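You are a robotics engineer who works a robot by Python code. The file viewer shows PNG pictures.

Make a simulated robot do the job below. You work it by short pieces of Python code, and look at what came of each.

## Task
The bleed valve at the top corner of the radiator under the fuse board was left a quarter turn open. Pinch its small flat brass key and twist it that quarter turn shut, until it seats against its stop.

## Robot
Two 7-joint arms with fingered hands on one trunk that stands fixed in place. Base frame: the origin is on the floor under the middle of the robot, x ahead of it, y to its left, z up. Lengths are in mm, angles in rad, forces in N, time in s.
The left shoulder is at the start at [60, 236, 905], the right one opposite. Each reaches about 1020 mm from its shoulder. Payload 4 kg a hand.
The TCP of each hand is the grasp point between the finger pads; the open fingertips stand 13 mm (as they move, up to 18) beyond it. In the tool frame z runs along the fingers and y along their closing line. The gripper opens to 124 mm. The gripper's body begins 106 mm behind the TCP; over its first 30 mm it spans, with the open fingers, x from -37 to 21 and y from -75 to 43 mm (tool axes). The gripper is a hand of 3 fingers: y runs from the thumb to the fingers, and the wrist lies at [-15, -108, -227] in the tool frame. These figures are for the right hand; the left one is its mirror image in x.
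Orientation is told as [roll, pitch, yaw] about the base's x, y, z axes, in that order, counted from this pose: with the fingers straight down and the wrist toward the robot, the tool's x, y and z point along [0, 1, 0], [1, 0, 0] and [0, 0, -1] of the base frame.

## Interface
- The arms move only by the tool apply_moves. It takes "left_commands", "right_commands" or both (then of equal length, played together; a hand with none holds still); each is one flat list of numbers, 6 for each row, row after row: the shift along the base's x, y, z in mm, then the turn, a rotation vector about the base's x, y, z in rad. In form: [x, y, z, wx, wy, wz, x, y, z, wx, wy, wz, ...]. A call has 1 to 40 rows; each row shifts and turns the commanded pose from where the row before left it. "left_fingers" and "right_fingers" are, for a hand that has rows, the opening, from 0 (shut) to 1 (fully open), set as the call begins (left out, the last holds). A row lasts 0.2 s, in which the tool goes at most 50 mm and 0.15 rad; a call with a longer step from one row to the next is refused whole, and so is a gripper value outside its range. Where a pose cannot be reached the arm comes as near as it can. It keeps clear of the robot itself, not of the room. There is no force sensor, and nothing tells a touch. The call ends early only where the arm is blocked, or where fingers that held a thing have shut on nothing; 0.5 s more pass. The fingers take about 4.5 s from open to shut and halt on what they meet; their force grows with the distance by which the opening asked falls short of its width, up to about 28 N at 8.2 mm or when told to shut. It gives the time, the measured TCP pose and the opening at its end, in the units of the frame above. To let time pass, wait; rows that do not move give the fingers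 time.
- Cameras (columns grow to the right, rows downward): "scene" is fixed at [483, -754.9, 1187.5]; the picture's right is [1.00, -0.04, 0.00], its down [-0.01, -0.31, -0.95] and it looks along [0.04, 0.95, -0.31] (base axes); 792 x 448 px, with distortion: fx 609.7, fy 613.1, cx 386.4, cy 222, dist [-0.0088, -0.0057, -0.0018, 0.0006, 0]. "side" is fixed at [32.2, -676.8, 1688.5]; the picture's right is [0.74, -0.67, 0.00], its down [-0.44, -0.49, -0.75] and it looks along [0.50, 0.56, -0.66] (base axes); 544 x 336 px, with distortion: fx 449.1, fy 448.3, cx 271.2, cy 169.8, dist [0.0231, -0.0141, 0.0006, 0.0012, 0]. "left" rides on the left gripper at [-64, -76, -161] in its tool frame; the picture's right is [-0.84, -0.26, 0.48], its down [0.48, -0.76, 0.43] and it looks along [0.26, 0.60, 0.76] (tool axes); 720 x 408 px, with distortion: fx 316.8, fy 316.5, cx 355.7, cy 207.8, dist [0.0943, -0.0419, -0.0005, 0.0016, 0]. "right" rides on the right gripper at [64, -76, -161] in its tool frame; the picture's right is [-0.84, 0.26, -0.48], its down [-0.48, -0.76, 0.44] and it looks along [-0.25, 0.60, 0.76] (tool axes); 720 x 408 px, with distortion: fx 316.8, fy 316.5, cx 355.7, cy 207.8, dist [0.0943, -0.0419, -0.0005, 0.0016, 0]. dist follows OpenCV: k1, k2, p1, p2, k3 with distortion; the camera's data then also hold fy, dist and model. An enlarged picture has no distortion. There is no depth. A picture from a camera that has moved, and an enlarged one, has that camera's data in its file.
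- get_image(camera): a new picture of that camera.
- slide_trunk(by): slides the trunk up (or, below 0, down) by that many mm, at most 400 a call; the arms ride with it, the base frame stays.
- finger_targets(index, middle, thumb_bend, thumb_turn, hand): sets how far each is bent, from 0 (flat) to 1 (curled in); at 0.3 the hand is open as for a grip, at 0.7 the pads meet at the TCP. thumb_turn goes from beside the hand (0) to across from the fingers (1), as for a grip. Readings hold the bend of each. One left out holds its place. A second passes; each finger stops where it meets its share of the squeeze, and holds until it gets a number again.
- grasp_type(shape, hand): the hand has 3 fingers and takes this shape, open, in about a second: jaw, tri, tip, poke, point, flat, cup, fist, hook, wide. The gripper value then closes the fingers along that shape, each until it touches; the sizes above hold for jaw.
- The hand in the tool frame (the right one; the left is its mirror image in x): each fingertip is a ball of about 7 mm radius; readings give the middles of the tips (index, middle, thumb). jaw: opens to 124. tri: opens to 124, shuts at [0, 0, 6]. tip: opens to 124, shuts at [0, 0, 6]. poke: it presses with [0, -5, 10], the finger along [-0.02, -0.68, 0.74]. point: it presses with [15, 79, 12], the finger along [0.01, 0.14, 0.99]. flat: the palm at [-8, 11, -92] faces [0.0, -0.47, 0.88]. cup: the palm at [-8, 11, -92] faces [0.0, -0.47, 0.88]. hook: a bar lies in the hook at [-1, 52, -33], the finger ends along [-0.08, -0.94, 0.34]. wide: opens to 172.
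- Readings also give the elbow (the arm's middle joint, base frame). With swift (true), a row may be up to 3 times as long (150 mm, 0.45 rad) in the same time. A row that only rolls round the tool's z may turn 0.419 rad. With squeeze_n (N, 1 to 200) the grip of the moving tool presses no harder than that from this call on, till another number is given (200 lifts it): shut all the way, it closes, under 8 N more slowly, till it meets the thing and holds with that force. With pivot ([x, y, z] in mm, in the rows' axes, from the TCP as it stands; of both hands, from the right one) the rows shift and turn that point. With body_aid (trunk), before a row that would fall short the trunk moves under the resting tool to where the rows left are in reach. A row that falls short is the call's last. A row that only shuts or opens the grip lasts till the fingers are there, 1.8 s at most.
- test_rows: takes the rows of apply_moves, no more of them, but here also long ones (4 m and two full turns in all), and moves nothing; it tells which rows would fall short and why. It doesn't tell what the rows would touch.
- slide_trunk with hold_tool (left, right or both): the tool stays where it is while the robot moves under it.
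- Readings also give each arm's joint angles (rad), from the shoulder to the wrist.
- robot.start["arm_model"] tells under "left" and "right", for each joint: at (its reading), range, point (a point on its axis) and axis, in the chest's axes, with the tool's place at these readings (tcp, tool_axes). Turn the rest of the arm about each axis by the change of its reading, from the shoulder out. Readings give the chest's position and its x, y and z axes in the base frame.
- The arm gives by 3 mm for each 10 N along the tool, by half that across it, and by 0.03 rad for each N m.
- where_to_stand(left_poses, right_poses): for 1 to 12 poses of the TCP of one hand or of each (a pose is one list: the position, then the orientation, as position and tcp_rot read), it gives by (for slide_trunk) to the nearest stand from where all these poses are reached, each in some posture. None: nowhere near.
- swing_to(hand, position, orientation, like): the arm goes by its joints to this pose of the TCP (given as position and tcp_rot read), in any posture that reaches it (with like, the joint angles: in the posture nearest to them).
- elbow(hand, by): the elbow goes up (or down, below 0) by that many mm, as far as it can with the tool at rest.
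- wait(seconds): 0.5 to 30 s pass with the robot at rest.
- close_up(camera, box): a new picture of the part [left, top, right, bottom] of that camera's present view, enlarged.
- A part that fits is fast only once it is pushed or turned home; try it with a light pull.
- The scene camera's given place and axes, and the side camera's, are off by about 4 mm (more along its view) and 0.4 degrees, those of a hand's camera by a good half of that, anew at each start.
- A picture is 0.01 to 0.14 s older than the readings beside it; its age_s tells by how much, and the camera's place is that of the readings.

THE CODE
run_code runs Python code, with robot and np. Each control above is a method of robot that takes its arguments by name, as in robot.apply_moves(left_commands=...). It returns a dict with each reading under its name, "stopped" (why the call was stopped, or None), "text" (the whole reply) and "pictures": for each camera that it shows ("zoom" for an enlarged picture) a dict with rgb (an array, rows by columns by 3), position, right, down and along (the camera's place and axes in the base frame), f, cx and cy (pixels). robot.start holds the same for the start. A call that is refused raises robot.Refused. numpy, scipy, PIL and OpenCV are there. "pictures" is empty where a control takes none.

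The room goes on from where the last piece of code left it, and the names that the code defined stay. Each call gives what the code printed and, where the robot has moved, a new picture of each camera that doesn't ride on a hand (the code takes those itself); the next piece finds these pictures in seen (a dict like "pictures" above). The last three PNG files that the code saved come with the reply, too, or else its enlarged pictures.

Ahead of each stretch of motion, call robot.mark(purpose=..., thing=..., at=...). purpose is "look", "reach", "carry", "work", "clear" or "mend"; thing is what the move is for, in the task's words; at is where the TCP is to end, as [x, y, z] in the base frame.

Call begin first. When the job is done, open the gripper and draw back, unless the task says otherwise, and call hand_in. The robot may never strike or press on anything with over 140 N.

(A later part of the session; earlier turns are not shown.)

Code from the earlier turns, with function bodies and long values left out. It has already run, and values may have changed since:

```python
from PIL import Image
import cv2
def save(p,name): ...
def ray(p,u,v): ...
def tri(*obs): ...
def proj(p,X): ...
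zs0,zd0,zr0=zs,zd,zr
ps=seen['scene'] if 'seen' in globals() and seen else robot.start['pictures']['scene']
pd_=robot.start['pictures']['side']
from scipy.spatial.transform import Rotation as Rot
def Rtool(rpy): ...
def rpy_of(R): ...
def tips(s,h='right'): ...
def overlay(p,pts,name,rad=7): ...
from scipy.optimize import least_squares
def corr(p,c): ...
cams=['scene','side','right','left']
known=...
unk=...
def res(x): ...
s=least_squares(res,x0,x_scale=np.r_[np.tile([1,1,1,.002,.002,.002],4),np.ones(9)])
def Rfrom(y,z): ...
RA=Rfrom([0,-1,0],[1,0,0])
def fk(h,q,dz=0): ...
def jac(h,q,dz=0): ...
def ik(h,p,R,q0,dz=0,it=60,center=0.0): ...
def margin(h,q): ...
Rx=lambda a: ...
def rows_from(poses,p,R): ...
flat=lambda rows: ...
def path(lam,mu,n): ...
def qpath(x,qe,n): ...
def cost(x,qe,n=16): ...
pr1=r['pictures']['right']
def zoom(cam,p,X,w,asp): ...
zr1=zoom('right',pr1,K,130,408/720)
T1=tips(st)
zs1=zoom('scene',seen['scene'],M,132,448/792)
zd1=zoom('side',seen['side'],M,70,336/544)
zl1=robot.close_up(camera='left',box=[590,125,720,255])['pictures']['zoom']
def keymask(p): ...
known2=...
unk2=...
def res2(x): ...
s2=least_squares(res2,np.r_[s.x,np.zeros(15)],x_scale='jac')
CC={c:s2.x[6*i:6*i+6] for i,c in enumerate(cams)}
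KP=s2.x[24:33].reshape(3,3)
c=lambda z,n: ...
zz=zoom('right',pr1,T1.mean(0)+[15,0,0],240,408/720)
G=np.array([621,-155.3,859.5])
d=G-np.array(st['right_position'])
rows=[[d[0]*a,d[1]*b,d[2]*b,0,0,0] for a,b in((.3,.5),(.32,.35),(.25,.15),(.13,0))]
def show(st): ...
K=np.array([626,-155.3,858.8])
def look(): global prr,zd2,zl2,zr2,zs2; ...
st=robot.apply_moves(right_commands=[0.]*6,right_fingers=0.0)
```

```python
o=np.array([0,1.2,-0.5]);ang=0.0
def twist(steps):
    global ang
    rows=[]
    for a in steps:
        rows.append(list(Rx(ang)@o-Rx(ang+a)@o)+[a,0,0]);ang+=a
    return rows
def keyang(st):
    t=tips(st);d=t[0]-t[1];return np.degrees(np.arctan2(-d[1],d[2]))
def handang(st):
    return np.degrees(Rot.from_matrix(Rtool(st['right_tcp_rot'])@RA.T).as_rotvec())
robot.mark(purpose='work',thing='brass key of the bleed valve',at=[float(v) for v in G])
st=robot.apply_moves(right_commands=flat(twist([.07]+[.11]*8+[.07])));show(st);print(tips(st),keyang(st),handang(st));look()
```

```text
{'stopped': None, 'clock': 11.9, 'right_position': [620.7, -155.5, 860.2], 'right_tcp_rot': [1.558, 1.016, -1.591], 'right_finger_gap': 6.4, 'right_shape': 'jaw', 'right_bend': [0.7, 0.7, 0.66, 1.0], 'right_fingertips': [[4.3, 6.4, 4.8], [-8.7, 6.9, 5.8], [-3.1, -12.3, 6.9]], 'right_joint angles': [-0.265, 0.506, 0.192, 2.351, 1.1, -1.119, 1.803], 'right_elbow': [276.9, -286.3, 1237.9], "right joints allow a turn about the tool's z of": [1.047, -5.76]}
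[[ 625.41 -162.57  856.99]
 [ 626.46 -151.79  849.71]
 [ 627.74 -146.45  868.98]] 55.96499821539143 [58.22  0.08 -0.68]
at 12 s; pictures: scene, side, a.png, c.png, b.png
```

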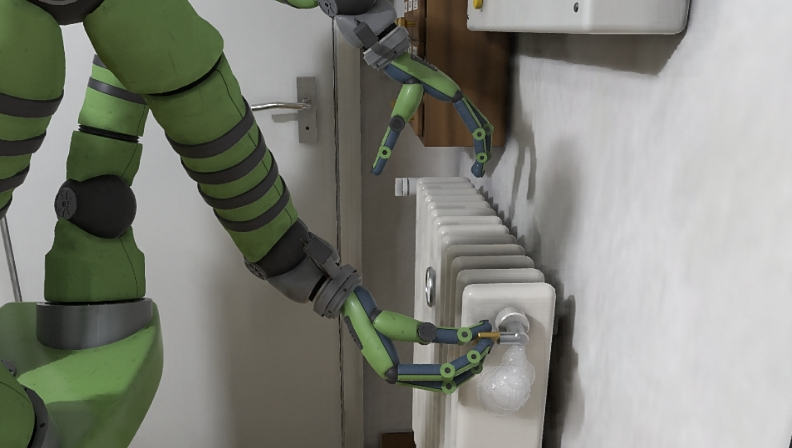

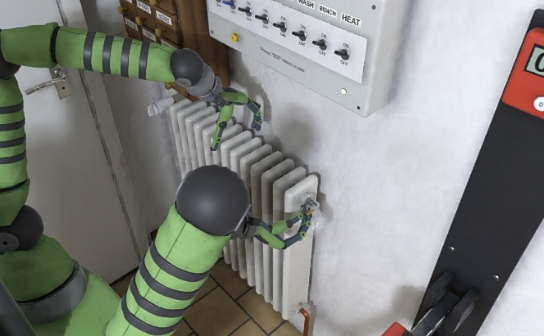

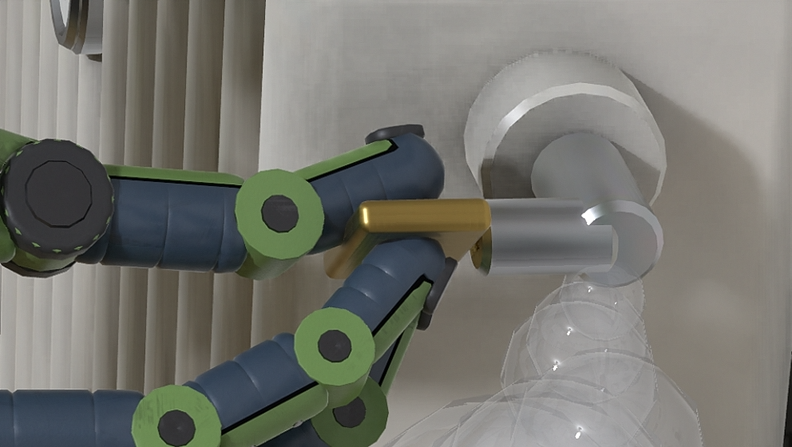

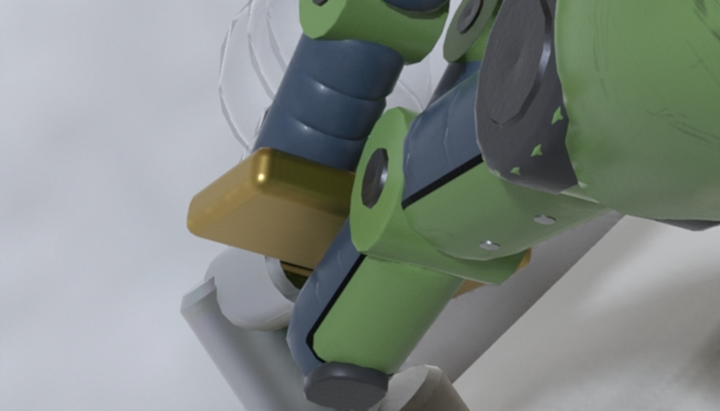

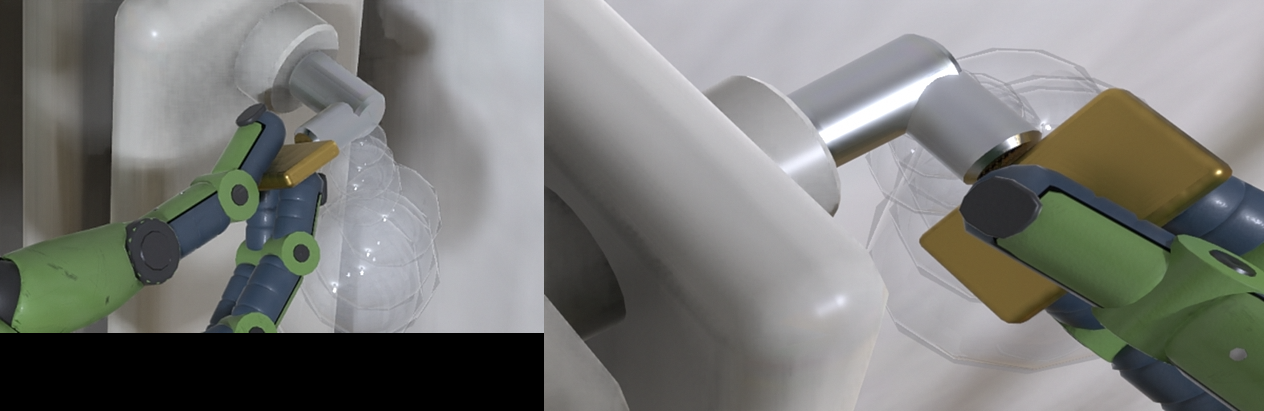

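```python
Kc=np.array([0,(KP[0,1]+KP[2,1])/2,(KP[0,2]+KP[2,2])/2])
def kp(a,i):
    P=[KP[0],KP[1],KP[2],KP[2]+KP[1]-KP[0]][i];return Kc+Rx(a)@(P-Kc)
for a in range(40,66,5):
    A=np.radians(a);print(a,[ (proj(c(z,n),kp(A,0)).round(),proj(c(z,n),kp(A,2)).round()) for z,n in((zs2,'scene'),(zd2,'side'),(zl2,'left'))])
print(robot.test_rows(right_commands=flat([[0,0,0,0.1,0,0]]*9+[[-20,0,0,0,0,0]]*2))['text'])
```

```text
40 [(array([362., 198.]), array([333., 276.])), (array([285., 172.]), array([229., 193.])), (array([672., 180.]), array([483., 324.]))]
45 [(array([364., 206.]), array([332., 267.])), (array([287., 176.]), array([227., 188.])), (array([678., 180.]), array([477., 324.]))]
50 [(array([364., 215.]), array([331., 259.])), (array([290., 181.]), array([224., 184.])), (array([683., 180.]), array([472., 324.]))]
55 [(array([365., 224.]), array([331., 250.])), (array([292., 185.]), array([222., 180.])), (array([687., 181.]), array([468., 323.]))]
60 [(array([366., 234.]), array([330., 241.])), (array([293., 190.]), array([221., 175.])), (array([689., 183.]), array([465., 322.]))]
65 [(array([366., 243.]), array([330., 232.])), (array([295., 194.]), array([219., 171.])), (array([691., 185.]), array([462., 321.]))]
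every row is in reach
right fingertips at the last pose, as now bent (base frame): [[586.0, -161.0, 850.0], [586.0, -141.0, 854.0], [588.0, -154.0, 872.0]]
at 12 s; pictures: scene, side
```

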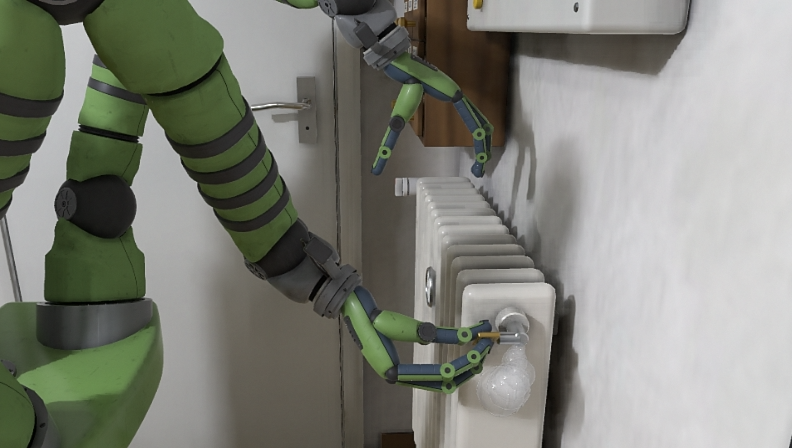

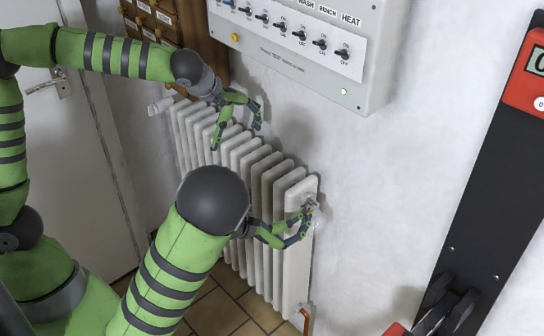

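```python
robot.mark(purpose='work',thing='brass key of the bleed valve',at=[float(v) for v in G])
st=robot.apply_moves(right_commands=flat(twist([.08,.11,.11,.11,.11,.09,.07,.05,.03])));show(st);print(tips(st),keyang(st),handang(st),ang);look()
for a in range(80,101,5):
    A=np.radians(a);print(a,[ (proj(c(z,n),kp(A,0)).round(),proj(c(z,n),kp(A,2)).round()) for z,n in((zs2,'scene'),(zd2,'side'),(zl2,'left'))])
```

```text
{'stopped': None, 'clock': 15.0, 'right_position': [620.0, -155.4, 860.0], 'right_tcp_rot': [-1.517, 1.365, 1.617], 'right_finger_gap': 6.2, 'right_shape': 'jaw', 'right_bend': [0.7, 0.69, 0.66, 1.0], 'right_fingertips': [[9.2, 4.1, 4.3], [-10.9, 8.6, 5.2], [-3.3, -12.6, 8.1]], 'right_joint angles': [0.051, 0.351, 0.353, 2.414, 0.689, -0.641, 2.524], 'right_elbow': [228.9, -353.6, 1247.1], "right joints allow a turn about the tool's z of": [1.92, -6.283]}
[[ 624.18 -163.6   854.06]
 [ 625.21 -143.01  853.75]
 [ 628.25 -154.79  872.92]] 89.12763976225774 [101.78   0.13  -0.83] 1.7800000000000007
80 [(array([367., 270.]), array([329., 206.])), (array([297., 206.]), array([217., 159.])), (array([692., 196.]), array([459., 314.]))]
85 [(array([367., 279.]), array([329., 198.])), (array([298., 210.]), array([216., 155.])), (array([690., 200.]), array([460., 311.]))]
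90 [(array([366., 287.]), array([330., 190.])), (array([298., 214.]), array([216., 152.])), (array([687., 204.]), array([461., 307.]))]
95 [(array([366., 295.]), array([330., 183.])), (array([297., 217.]), array([217., 148.])), (array([684., 209.]), array([463., 303.]))]
100 [(array([365., 303.]), array([331., 175.])), (array([296., 220.]), array([217., 145.])), (array([679., 215.]), array([466., 298.]))]
at 15 s; pictures: scene, side, a.png, c.png, b.png
```

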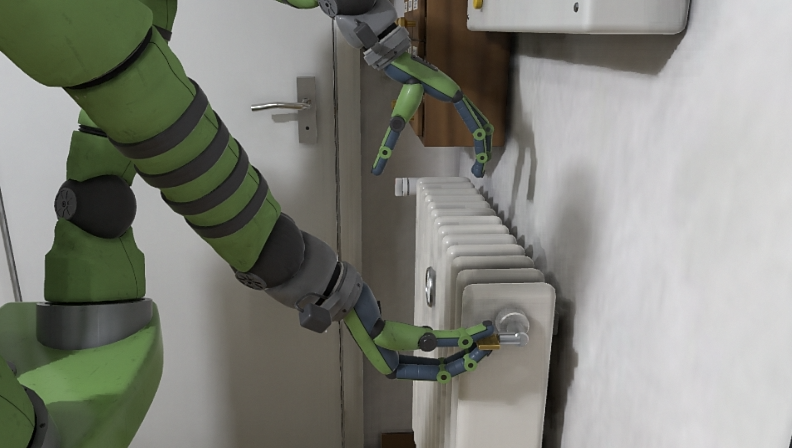

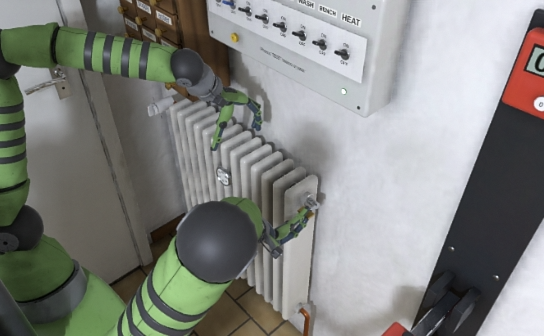

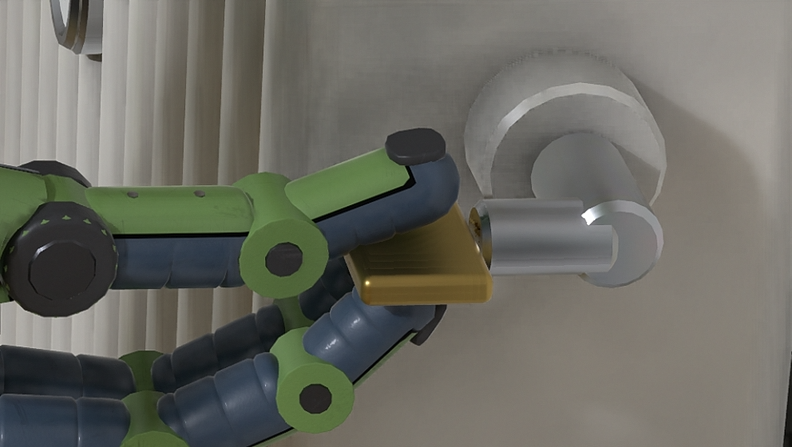

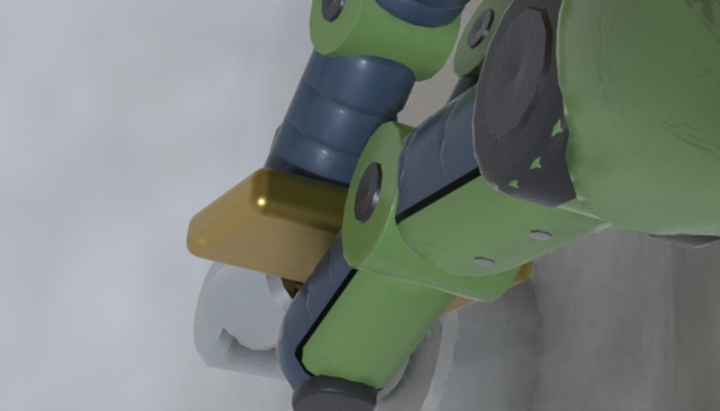

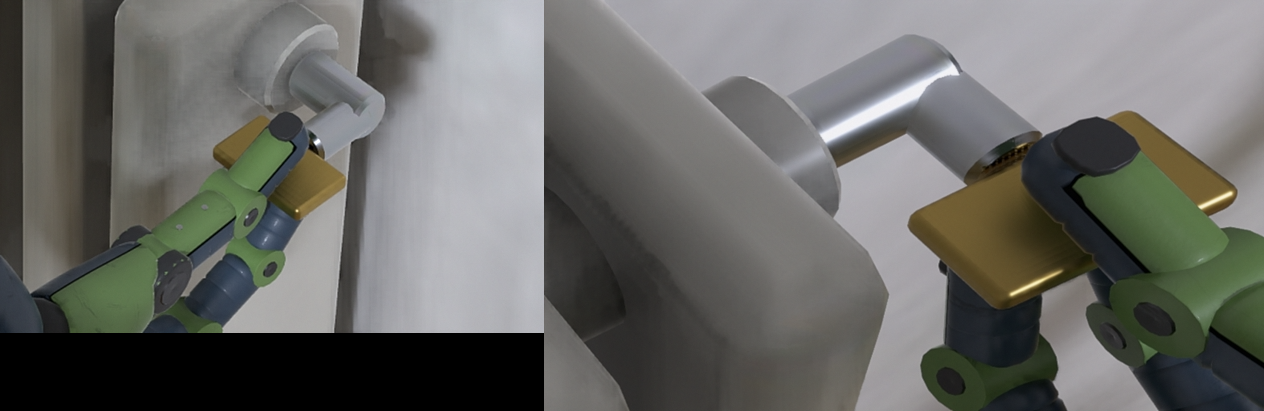

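```python
before=(zs2,zd2,zl2)
robot.mark(purpose='work',thing='brass key of the bleed valve',at=[float(v) for v in G])
st=robot.apply_moves(right_commands=flat(twist([.04,.03])));show(st);print(tips(st),keyang(st),handang(st),ang);look()
def edge(z):
    m=keymask(z);return [int(np.nonzero(m[:,u])[0].max()) for u in(380,400,420,460,475)]
print(edge(before[0]),edge(zs2))
```

```text
{'stopped': None, 'clock': 16.0, 'right_position': [620.2, -154.9, 860.1], 'right_tcp_rot': [-1.544, 1.303, 1.596], 'right_finger_gap': 6.1, 'right_shape': 'jaw', 'right_bend': [0.7, 0.68, 0.66, 1.0], 'right_fingertips': [[9.2, 4.1, 4.3], [-9.1, 9.2, 5.3], [-1.9, -12.3, 8.1]], 'right_joint angles': [0.098, 0.347, 0.384, 2.419, 0.613, -0.618, 2.618], 'right_elbow': [230.4, -364.4, 1245.4], "right joints allow a turn about the tool's z of": [1.92, -6.283]}
[[ 624.45 -162.69  853.68]
 [ 625.46 -143.69  853.6 ]
 [ 628.39 -156.33  872.41]] 89.74442201624318 [105.34   0.25  -0.4 ] 1.8500000000000008
[304, 303, 303, 302, 302] [304, 303, 303, 302, 302]
at 16 s; pictures: scene, side, a.png, c.png, b.png
```

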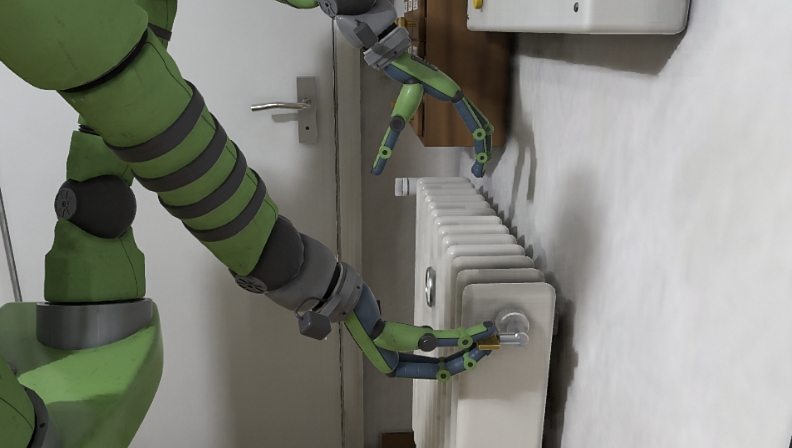

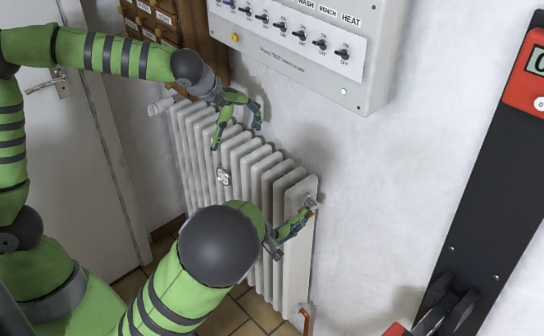

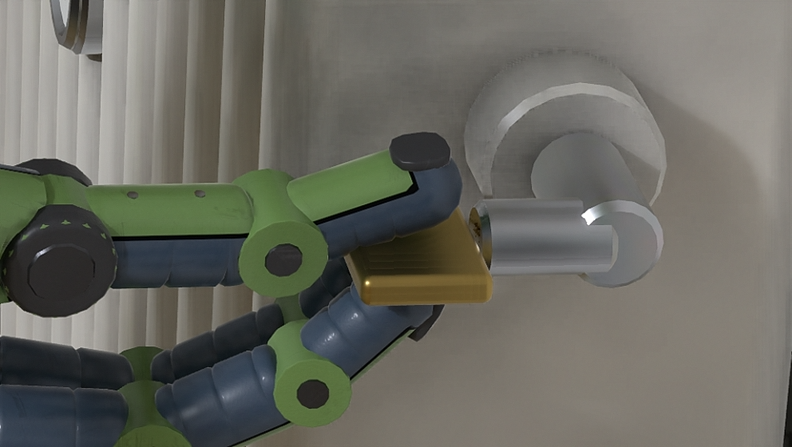

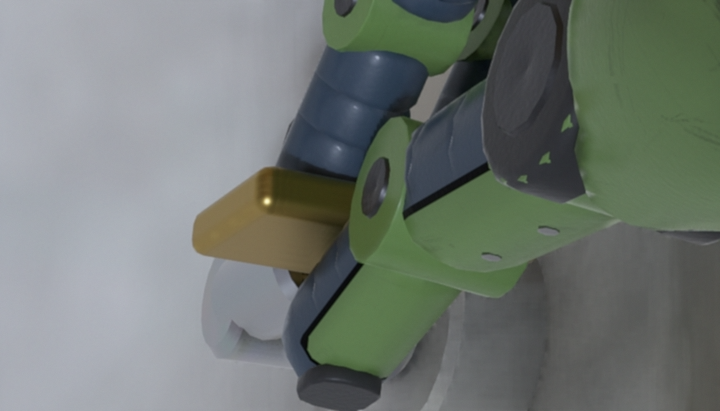

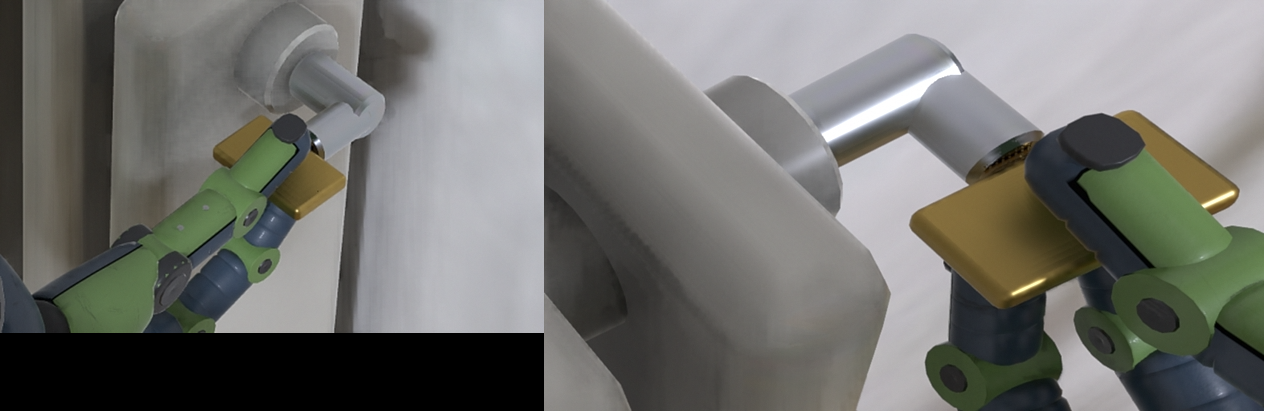

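```python
back=[[-14,0,0,0,0,0],[-20,0,3,0,0,0],[-20,0,14,0,0,0],[-20,0,26,0,0,0],[-18,0,30,0,0,0],[-10,0,20,0,0,0]]
t=robot.test_rows(right_commands=flat(back));print(t['text'])
if 'every row' in t['text']:
    end=np.array(st['right_position'])+np.array(back)[:,:3].sum(0)
    robot.mark(purpose='clear',thing='brass key of the bleed valve',at=[float(v) for v in end])
    st=robot.apply_moves(right_commands=[0.]*6,right_fingers=0.28);show(st)
    if st['right_finger_gap']>25:
        st=robot.apply_moves(right_commands=flat(back),right_fingers=0.8);show(st)
    look();print(edge(zs2))
```

```text
right hand would fall short: row 4, 5 (row 4: joint 4 at its end (1 is at the shoulder); short by 22.0 mm and 0.0 rad; the last pose is in reach with the trunk moved by -50.0 mm; with body_aid the robot looks for a place from which the rows are in reach)
right fingertips at the last pose, as now bent (base frame): [[523.0, -161.0, 944.0], [524.0, -143.0, 945.0], [527.0, -155.0, 963.0]]
at 16 s; pictures: scene, side
```

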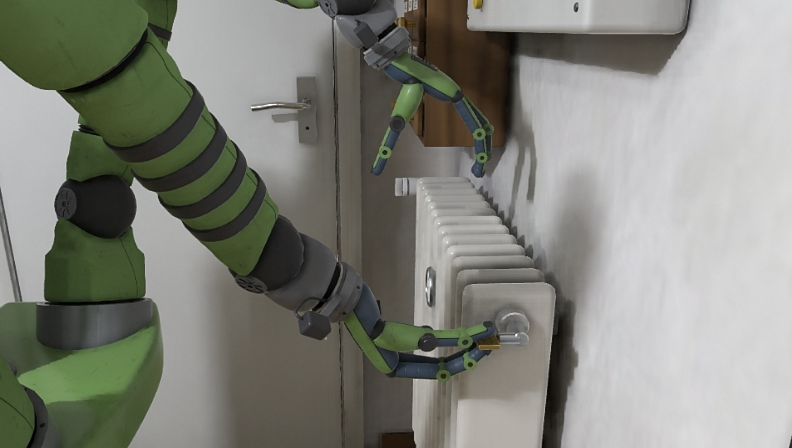

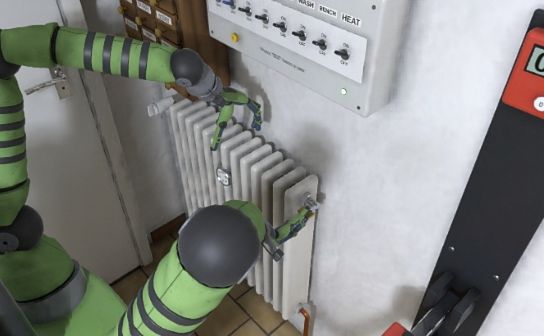

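```python
back=[[-14,0,0,0,0,0],[-20,0,1,0,0,0],[-14,0,16,0,0,0],[-12,0,32,0,0,0],[-14,0,36,0,0,0],[-14,0,30,0,0,0],[-8,0,15,0,0,0]]
t=robot.test_rows(right_commands=flat(back));print(t['text'])
if 'every row' in t['text']:
    end=np.array(st['right_position'])+np.array(back)[:,:3].sum(0)
    robot.mark(purpose='clear',thing='brass key of the bleed valve',at=[float(v) for v in end])
    st=robot.apply_moves(right_commands=[0.]*6,right_fingers=0.28);show(st)
    if st['right_finger_gap']>25:
        st=robot.apply_moves(right_commands=flat(back),right_fingers=0.8);show(st)
    zs2=zoom('scene',ps,K-[8,0,0],132,448/792);zd2=zoom('side',pd_,K-[8,0,0],70,336/544);save(zs2,'a.png');save(zd2,'b.png');print(edge(zs2))
```

```text
every row is in reach
right fingertips at the last pose, as now bent (base frame): [[529.0, -161.0, 981.0], [530.0, -143.0, 982.0], [533.0, -155.0, 1000.0]]
{'stopped': None, 'clock': 17.7, 'right_position': [622.0, -154.6, 857.9], 'right_tcp_rot': [-1.571, 1.297, 1.571], 'right_finger_gap': 34.8, 'right_shape': 'jaw', 'right_bend': [0.59, 0.58, 0.58, 1.0], 'right_fingertips': [[8.1, 24.0, 4.9], [-9.5, 25.2, 4.5], [0.1, -25.3, 8.0]], 'right_joint angles': [0.106, 0.354, 0.389, 2.421, 0.588, -0.628, 2.637], 'right_elbow': [233.0, -361.5, 1242.4], "right joints allow a turn about the tool's z of": [1.92, -6.283]}
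{'stopped': None, 'clock': 19.6, 'right_position': [525.5, -154.9, 989.6], 'right_tcp_rot': [-1.566, 1.296, 1.575], 'right_finger_gap': 99.1, 'right_shape': 'jaw', 'right_bend': [0.38, 0.38, 0.37, 0.99], 'right_fingertips': [[8.1, 57.4, 5.2], [-9.1, 56.6, 4.5], [-0.1, -57.4, 4.0]], 'right_joint angles': [0.009, -0.15, 0.471, 2.515, 1.365, -0.367, 2.079], 'right_elbow': [33.7, -353.2, 1286.0], "right joints allow a turn about the tool's z of": [0.175, -2.269]}
[304, 303, 303, 302, 302]
at 20 s; pictures: scene, side, a.png, b.png
```

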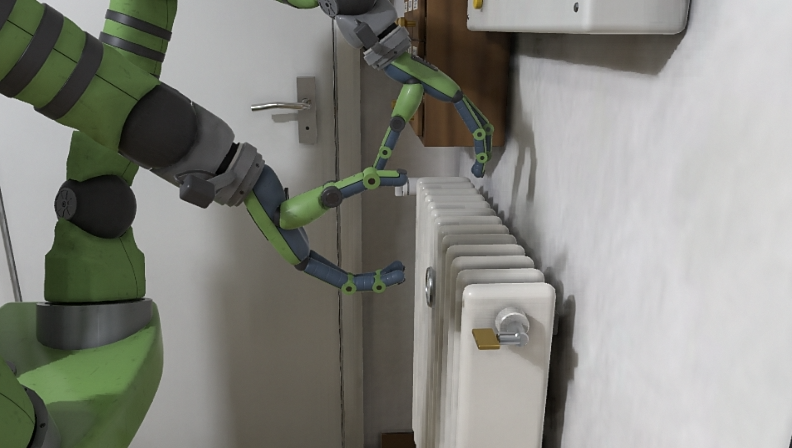

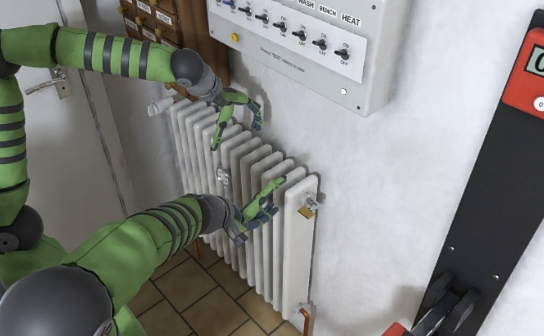

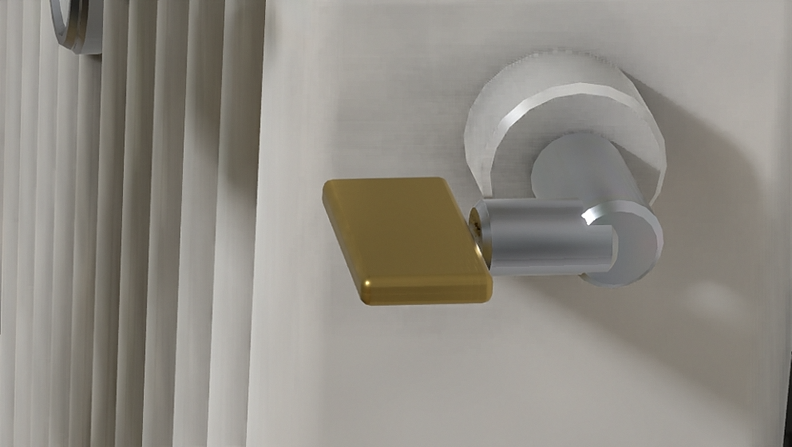

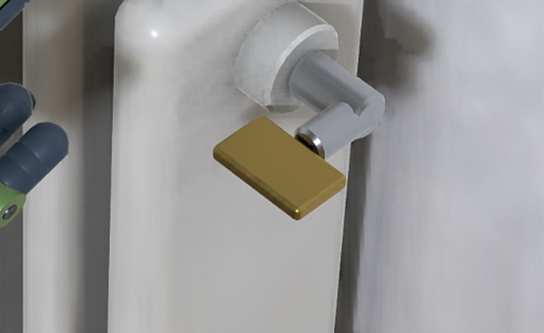

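Request:
hand_in()

```text
Handed in.
```

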